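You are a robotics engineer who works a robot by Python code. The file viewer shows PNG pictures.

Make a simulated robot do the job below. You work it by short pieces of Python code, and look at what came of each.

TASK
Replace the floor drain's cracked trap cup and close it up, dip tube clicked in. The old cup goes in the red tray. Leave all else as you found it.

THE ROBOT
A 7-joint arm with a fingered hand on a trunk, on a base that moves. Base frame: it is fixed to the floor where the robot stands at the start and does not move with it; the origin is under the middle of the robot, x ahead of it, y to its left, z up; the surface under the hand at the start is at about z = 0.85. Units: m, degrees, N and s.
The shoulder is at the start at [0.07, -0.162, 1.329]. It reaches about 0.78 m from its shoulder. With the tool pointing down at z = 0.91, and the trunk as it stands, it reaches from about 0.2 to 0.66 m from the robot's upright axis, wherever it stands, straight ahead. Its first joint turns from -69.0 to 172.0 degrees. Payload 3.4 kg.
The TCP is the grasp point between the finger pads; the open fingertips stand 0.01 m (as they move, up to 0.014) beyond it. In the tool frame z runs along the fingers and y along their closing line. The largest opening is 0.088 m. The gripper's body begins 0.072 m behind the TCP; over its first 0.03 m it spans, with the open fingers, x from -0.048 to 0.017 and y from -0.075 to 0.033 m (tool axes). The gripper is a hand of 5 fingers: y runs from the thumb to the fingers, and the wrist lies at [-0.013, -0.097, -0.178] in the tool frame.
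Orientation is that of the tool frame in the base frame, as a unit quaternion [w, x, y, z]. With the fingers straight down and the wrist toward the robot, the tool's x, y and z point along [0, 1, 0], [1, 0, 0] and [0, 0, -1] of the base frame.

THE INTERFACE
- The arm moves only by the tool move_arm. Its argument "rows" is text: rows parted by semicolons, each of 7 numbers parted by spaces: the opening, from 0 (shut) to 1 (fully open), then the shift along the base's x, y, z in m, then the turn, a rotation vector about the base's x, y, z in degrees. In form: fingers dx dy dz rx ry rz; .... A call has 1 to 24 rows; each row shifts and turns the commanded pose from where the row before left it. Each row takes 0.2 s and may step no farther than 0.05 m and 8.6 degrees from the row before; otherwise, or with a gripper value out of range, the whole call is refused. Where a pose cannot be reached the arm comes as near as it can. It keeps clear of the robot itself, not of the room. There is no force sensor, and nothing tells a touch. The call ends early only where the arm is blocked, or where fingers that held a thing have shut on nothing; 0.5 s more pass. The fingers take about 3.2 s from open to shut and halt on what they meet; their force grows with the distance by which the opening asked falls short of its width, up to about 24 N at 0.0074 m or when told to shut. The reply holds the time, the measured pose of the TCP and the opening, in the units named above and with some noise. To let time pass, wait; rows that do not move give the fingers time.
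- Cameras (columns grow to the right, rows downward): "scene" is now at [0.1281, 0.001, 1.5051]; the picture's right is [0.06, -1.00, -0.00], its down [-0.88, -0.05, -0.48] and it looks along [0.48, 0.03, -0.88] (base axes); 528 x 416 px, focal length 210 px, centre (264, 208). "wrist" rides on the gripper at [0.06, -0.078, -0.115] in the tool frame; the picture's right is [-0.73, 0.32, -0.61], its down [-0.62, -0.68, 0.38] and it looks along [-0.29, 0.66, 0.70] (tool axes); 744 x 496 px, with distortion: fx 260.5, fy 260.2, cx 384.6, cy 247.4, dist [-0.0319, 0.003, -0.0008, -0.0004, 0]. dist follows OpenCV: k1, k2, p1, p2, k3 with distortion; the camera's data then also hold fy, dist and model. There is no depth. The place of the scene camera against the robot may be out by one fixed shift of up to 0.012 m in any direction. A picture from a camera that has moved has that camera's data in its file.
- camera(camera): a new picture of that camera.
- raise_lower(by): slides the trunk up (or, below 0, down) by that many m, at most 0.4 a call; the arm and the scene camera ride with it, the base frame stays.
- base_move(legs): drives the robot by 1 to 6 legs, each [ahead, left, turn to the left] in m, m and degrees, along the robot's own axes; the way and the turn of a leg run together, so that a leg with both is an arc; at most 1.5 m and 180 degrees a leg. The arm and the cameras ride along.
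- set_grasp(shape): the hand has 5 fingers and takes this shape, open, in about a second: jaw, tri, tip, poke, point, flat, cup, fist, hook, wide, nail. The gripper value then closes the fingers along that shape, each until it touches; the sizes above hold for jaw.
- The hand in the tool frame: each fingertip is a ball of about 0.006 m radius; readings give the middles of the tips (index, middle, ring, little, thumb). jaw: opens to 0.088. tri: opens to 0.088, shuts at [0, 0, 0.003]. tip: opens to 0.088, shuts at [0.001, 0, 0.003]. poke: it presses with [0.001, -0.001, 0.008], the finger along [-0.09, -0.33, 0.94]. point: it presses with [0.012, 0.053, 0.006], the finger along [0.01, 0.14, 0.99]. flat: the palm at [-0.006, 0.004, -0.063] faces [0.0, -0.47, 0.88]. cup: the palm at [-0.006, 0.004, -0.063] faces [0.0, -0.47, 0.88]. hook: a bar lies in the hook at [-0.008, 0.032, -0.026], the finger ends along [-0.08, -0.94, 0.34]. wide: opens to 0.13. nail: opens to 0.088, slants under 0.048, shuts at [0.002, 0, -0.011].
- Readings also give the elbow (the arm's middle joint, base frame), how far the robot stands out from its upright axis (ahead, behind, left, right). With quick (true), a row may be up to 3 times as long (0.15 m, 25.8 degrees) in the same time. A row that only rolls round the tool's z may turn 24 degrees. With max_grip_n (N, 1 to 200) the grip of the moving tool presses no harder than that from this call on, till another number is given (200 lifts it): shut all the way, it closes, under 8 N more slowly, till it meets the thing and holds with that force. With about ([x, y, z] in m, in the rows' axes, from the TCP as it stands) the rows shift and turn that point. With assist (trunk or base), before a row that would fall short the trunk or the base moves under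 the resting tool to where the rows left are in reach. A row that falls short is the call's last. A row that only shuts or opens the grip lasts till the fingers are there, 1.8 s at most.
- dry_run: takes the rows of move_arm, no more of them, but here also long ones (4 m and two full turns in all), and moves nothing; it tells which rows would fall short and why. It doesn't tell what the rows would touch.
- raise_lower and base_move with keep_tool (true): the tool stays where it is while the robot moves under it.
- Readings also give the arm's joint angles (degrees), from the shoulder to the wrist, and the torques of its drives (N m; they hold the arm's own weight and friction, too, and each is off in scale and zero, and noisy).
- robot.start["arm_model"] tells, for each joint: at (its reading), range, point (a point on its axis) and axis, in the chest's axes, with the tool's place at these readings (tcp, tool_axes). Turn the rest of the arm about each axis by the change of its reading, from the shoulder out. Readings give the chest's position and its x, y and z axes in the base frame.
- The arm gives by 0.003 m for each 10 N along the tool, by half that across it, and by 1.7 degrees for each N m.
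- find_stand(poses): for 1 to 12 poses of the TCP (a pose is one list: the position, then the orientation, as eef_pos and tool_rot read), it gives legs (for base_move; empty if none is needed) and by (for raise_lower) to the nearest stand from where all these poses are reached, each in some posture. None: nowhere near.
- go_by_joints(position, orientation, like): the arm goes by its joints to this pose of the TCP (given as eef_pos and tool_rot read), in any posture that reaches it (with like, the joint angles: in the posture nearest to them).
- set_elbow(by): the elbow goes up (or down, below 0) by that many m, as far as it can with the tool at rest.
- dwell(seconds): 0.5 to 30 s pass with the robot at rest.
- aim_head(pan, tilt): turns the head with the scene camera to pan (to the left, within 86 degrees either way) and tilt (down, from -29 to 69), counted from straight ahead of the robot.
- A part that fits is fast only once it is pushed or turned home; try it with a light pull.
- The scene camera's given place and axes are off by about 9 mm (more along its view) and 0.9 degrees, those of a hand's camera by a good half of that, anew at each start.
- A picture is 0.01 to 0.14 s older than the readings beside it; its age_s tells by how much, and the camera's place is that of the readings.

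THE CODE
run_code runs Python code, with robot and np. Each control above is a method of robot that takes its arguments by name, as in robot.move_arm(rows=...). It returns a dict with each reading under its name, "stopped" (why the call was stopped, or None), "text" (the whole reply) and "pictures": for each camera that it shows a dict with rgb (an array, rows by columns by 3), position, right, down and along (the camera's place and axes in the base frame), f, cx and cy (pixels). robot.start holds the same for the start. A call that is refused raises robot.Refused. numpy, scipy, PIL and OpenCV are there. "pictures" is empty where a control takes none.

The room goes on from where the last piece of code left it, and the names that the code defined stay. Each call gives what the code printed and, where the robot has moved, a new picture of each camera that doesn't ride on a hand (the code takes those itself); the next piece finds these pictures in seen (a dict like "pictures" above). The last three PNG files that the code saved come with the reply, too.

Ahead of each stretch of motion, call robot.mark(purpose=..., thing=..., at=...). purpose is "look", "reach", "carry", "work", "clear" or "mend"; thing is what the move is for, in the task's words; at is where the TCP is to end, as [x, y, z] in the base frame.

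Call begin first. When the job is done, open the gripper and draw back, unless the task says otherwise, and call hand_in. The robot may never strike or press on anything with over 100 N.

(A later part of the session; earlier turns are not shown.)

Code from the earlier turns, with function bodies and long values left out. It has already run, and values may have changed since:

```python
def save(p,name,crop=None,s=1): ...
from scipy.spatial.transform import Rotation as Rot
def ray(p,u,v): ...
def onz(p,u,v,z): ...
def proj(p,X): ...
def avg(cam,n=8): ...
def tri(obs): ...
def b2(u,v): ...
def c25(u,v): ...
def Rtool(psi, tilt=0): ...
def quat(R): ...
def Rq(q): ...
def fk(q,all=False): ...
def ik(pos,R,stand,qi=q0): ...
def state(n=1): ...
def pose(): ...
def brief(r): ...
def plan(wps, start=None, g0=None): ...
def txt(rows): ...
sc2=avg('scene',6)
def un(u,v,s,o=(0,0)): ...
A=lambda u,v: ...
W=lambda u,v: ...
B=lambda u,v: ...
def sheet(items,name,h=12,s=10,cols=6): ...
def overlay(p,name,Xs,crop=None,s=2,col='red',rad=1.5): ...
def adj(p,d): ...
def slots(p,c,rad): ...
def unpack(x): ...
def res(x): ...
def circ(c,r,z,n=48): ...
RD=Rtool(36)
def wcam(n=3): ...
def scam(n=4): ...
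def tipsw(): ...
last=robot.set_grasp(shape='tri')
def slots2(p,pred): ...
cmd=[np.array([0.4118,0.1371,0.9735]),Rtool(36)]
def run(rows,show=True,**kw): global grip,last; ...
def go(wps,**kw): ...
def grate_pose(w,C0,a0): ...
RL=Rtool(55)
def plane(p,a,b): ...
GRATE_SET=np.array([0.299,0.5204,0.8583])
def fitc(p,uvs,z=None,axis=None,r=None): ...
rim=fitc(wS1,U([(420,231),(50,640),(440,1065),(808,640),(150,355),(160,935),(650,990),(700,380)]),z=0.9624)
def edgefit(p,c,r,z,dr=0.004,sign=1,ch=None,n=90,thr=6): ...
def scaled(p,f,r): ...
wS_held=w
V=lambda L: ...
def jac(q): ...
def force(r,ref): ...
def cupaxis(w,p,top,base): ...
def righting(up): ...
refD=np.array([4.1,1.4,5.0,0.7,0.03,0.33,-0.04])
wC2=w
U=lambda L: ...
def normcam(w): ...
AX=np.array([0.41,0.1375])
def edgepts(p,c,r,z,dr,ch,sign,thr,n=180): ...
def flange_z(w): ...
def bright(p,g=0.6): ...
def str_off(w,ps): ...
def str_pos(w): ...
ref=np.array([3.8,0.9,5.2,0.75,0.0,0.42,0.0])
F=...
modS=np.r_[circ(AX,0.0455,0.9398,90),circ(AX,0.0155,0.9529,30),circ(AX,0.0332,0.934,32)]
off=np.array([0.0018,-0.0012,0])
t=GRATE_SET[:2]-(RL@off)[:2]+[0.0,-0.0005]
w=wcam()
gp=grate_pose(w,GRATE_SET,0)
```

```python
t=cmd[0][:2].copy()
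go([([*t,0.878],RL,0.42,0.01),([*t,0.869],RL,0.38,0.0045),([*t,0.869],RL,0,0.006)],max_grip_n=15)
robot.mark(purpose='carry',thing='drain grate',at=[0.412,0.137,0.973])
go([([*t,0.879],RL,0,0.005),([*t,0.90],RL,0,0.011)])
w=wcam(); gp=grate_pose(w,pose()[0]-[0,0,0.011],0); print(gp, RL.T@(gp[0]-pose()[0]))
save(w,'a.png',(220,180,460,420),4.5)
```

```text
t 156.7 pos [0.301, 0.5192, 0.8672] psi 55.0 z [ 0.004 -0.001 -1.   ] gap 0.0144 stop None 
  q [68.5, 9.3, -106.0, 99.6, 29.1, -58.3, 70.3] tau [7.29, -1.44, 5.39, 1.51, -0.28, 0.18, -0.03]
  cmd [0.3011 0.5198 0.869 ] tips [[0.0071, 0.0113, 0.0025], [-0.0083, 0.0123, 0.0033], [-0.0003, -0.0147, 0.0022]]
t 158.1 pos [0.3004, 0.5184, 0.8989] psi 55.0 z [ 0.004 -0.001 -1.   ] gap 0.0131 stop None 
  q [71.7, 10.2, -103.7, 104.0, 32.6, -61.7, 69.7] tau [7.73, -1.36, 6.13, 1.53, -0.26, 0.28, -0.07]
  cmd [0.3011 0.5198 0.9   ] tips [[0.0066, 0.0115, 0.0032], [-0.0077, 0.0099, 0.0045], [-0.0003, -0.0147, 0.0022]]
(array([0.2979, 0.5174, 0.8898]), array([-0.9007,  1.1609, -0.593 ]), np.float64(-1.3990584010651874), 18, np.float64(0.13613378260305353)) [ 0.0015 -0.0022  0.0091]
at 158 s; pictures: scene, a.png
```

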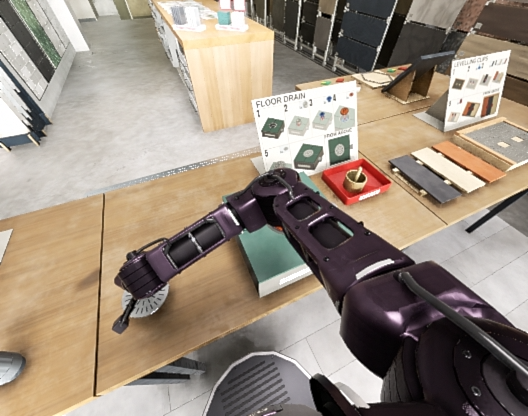

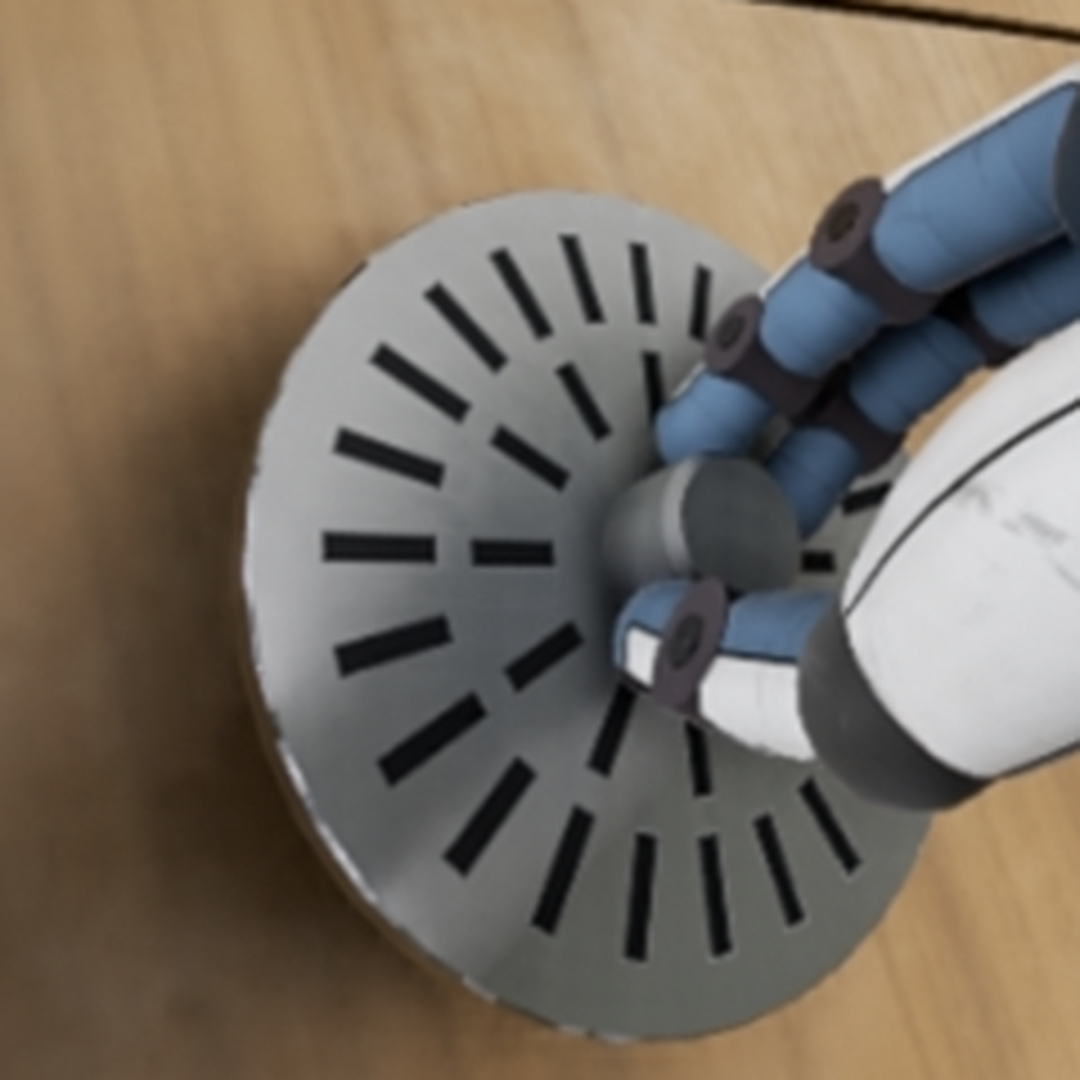

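```python
t=np.array([0.4135,0.1378]); RG=Rtool(38)
go([([0.302,0.515,0.955],RL,0,0.025),([0.325,0.445,1.005],Rtool(52),0,0.032),([0.40,0.19,1.015],Rtool(40),0,0.038),([*t,1.003],RG,0,0.018)])
w=wcam(); save(w,'a.png',(220,180,460,440),4.2)
def ringfit(w):
    a=edgefit(w,AX,0.0625,0.9624,thr=5,dr=0.004,ch=[-1,1,0],sign=1,n=180); b=edgefit(w,AX,0.0555,0.9624,thr=25,dr=0.003,n=180); return a,b
gp=grate_pose(w,pose()[0]-[0,0,0.011],0); print(gp); print(ringfit(w)); print('ref',ringfit(wC2))
```

```text
t 162.0 pos [0.4132, 0.1375, 1.0026] psi 38.3 z [ 0.004  0.005 -1.   ] gap 0.0126 stop None 
  q [87.4, 81.4, -100.7, 123.7, 65.9, -44.6, 27.0] tau [4.43, 0.2, 6.25, 0.41, -0.03, 0.49, 0.03]
  cmd [0.4135 0.1378 1.003 ] tips [[0.0066, 0.0115, 0.0032], [-0.0077, 0.0099, 0.0045], [-0.0003, -0.0147, 0.0022]]
(array([0.4108, 0.1355, 0.9922]), array([ 0.0292,  0.9663, -1.729 ]), np.float64(-1.860180053254277), 18, np.float64(0.15446510979631967))
(array([ 0.4102,  0.1368,  0.9624,  0.0623,  0.0001, 86.    ]), array([ 0.4104,  0.1367,  0.9624,  0.0559,  0.0001, 72.    ]))
ref (array([  0.41  ,   0.1373,   0.9624,   0.0622,   0.0001, 131.    ]), array([  0.41  ,   0.1373,   0.9624,   0.0556,   0.0001, 128.    ]))
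at 162 s; pictures: scene, a.png
```

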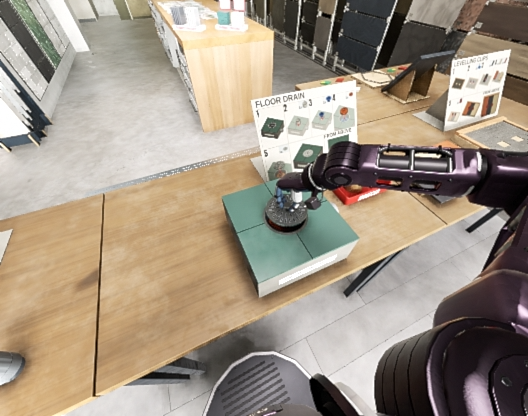

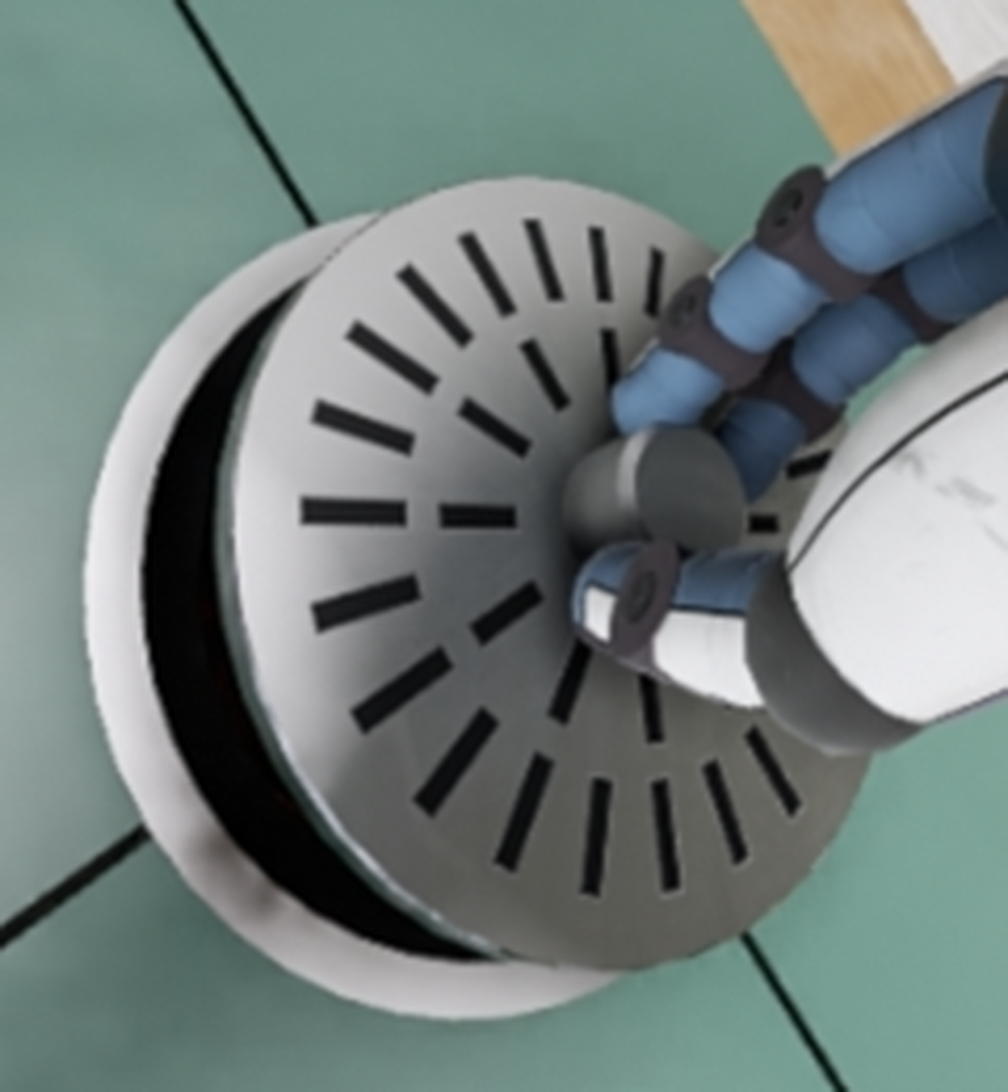

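```python
t=cmd[0][:2]+[-0.0008,0.0011]; RG=Rot.from_rotvec([0,-0.9,1.3],degrees=True).as_matrix()@RG
go([([*t,0.982],RG,0,0.006)]); ref=np.array(last['joint torques'])
w=wcam(); gp=grate_pose(w,pose()[0]-[0,0,0.011],0); a=ringfit(w)[0]; c=scaled(w,a,0.0622); print(gp,a,c)
d=np.clip(c[:2]-gp[0][:2],-0.0012,0.0012)*0.7; print(d); t=t+d
go([([*t,0.979],RG,0,0.003),([*t,0.9715],RG,0,0.002)]); print(force(last,ref))
w=wcam(); gp=grate_pose(w,pose()[0]-[0,0,0.011],0); a=ringfit(w)[0]; c=scaled(w,a,0.0622); print(gp,a,c)
save(w,'a.png',(220,180,460,440),4.2)
```

```text
t 163.3 pos [0.4115, 0.1388, 0.98] psi 39.4 z [ 0.012  0.003 -1.   ] gap 0.0122 stop None 
  q [84.1, 80.4, -102.1, 122.9, 61.4, -40.9, 28.3] tau [4.08, 0.09, 5.92, 0.84, -0.08, 0.46, 0.03]
  cmd [0.4127 0.1389 0.982 ] tips [[0.0078, 0.0105, 0.0032], [-0.008, 0.0123, 0.0039], [-0.0008, -0.0145, 0.0015]]
(array([0.4094, 0.1376, 0.9699]), array([-0.4899,  0.7531, -1.0828]), np.float64(2.6949413096405173), 17, np.float64(0.10535520641315088)) [  0.4093   0.1373   0.9624   0.0619   0.0001 131.    ] [0.4097 0.1373 0.9618]
[ 0.0002 -0.0002]
t 164.7 pos [0.4123, 0.1385, 0.9727] psi 39.4 z [ 0.018  0.005 -1.   ] gap 0.0128 stop None 
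  q [82.6, 80.2, -102.5, 122.2, 59.5, -39.3, 29.2] tau [2.74, 0.02, 4.1, 0.44, 0.22, 0.29, 0.03]
  cmd [0.4128 0.1387 0.9715] tips [[0.0078, 0.011, 0.0043], [-0.0076, 0.0116, 0.0042], [-0.0008, -0.0145, 0.0015]]
[ 0.0667 -1.2854  4.8788]
(array([0.4094, 0.1377, 0.9619]), array([ 0.0404,  0.0211, -1.5193]), np.float64(1.8633653546278242), 17, np.float64(0.1039943060581976)) [  0.4098   0.1379   0.9624   0.0621   0.0001 132.    ] [0.41   0.1379 0.9622]
at 165 s; pictures: scene, a.png
```

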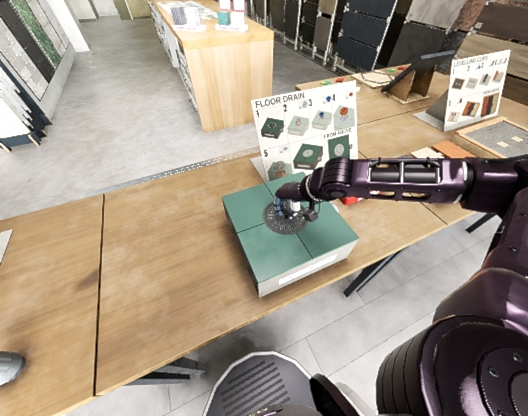

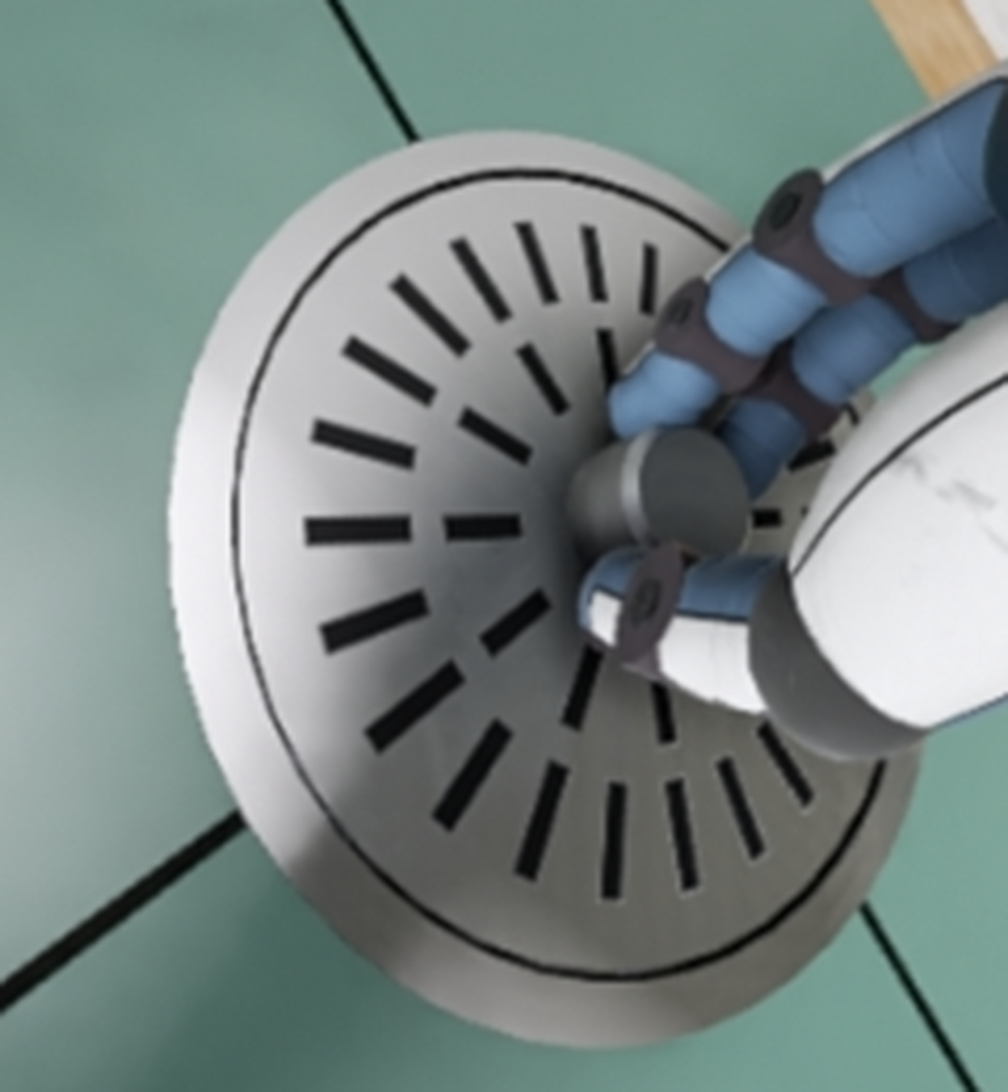

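```python
robot.mark(purpose='clear',thing='drain grate',at=[0.40,0.09,1.11])
go([(cmd[0]+[0,0,0.001],RG,0.42,0.01),([*t,1.01],RG,0.55,0.019),([0.40,0.09,1.11],RD,1.0,0.022)])
w=wcam(); gp=grate_pose(w,np.r_[AX,0.9624],0); print(gp, ringfit(w)[0])
save(w,'a.png',None,1.8); s=scam(); save(s,'b.png',(120,70,440,310),4); save(sc2,'c.png',(120,70,440,310),4)
```

```text
t 167.0 pos [0.3996, 0.0904, 1.1113] psi 36.4 z [ 0.004  0.004 -1.   ] gap 0.0873 stop None 
  q [96.7, 90.7, -86.4, 124.8, 87.4, -62.1, 13.7] tau [2.35, -1.98, 4.73, -1.05, 0.03, 0.41, 0.06]
  cmd [0.4  0.09 1.11] tips [[0.0068, 0.0478, 0.0032], [-0.0072, 0.0502, 0.0025], [0.0001, -0.0498, 0.0005]]
(array([0.4104, 0.1386, 0.9607]), array([0.1925, 0.2189, 0.0515]), np.float64(0.029087016059690832), 24, np.float64(0.13385332499740343)) [  0.4098   0.1386   0.9624   0.0623   0.0002 149.    ]
at 167 s; pictures: scene, a.png, b.png, c.png
```

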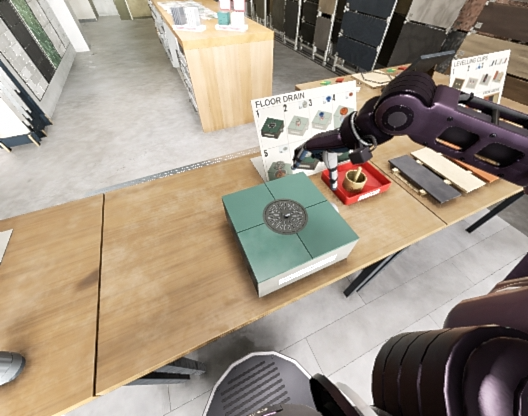

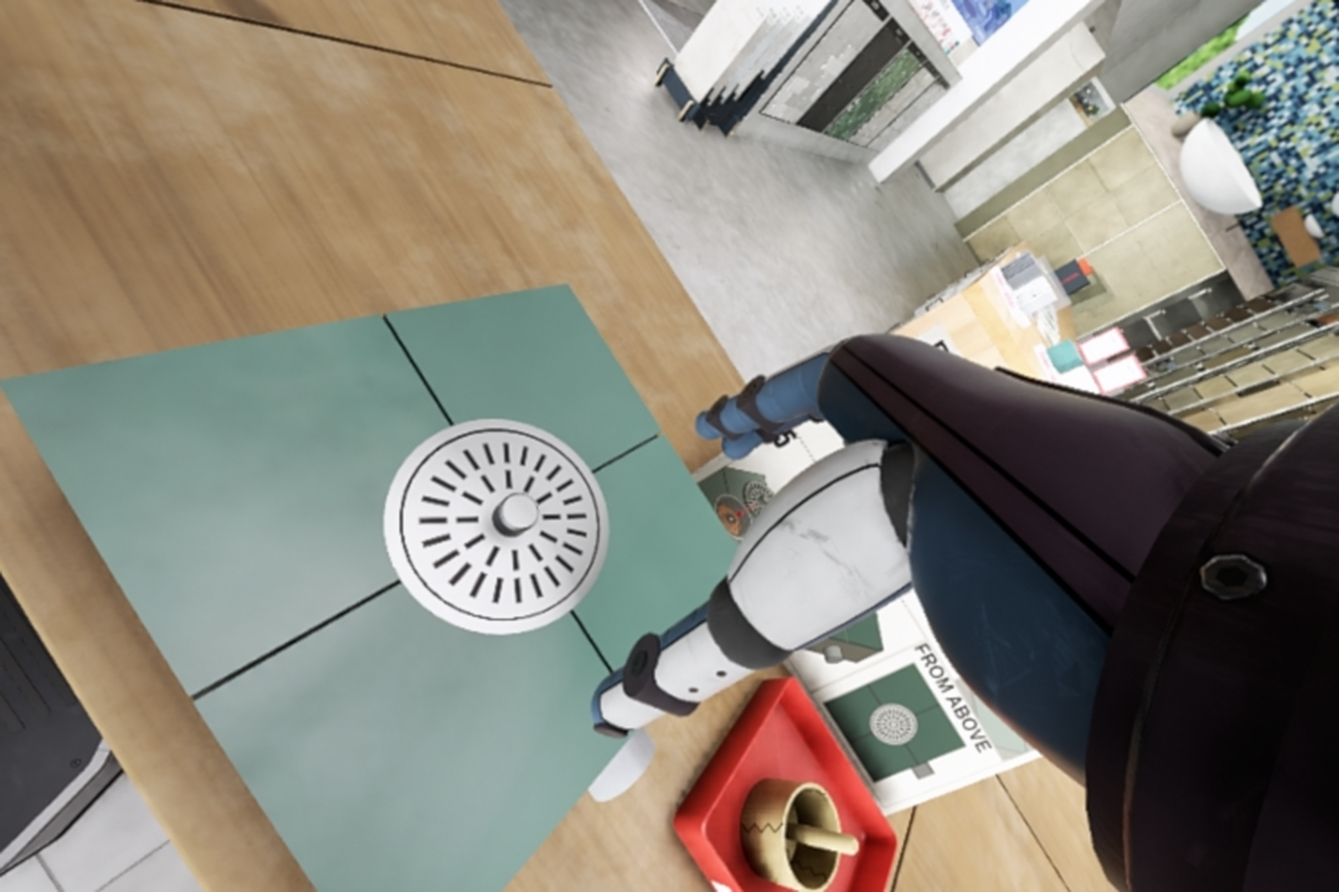

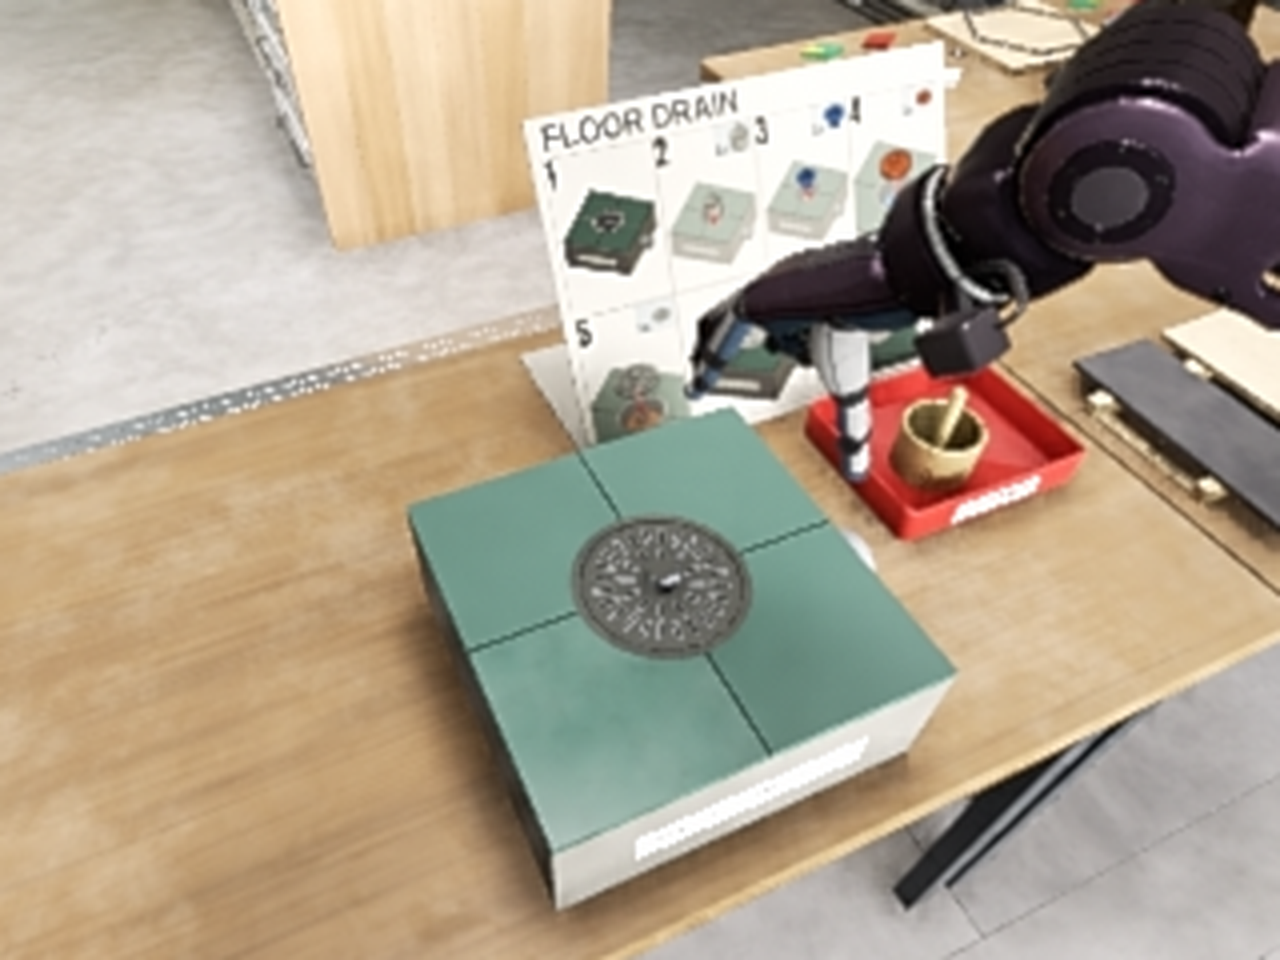

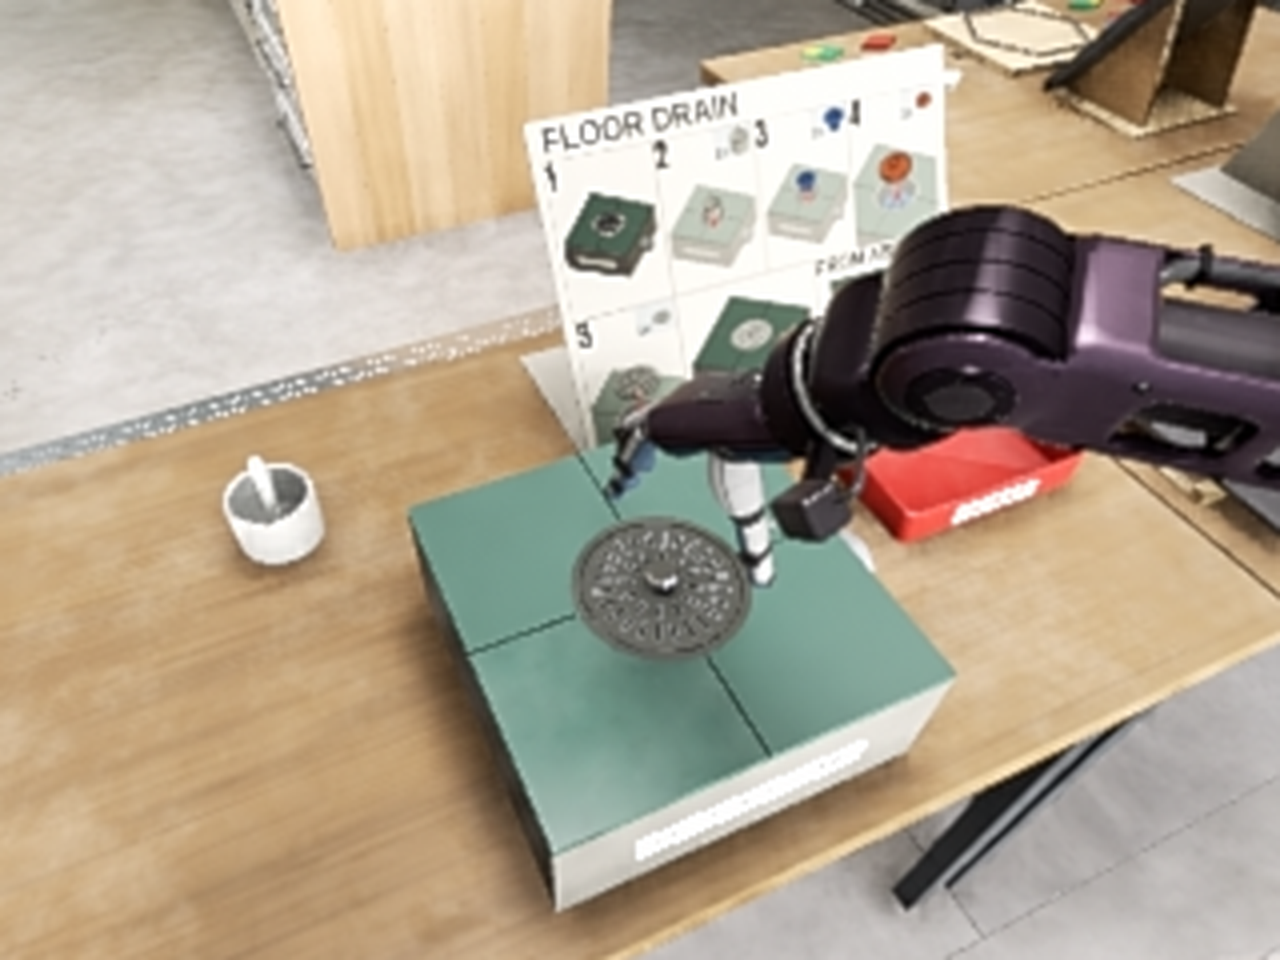

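Request:
hand_in()

```text
Handed in.
```

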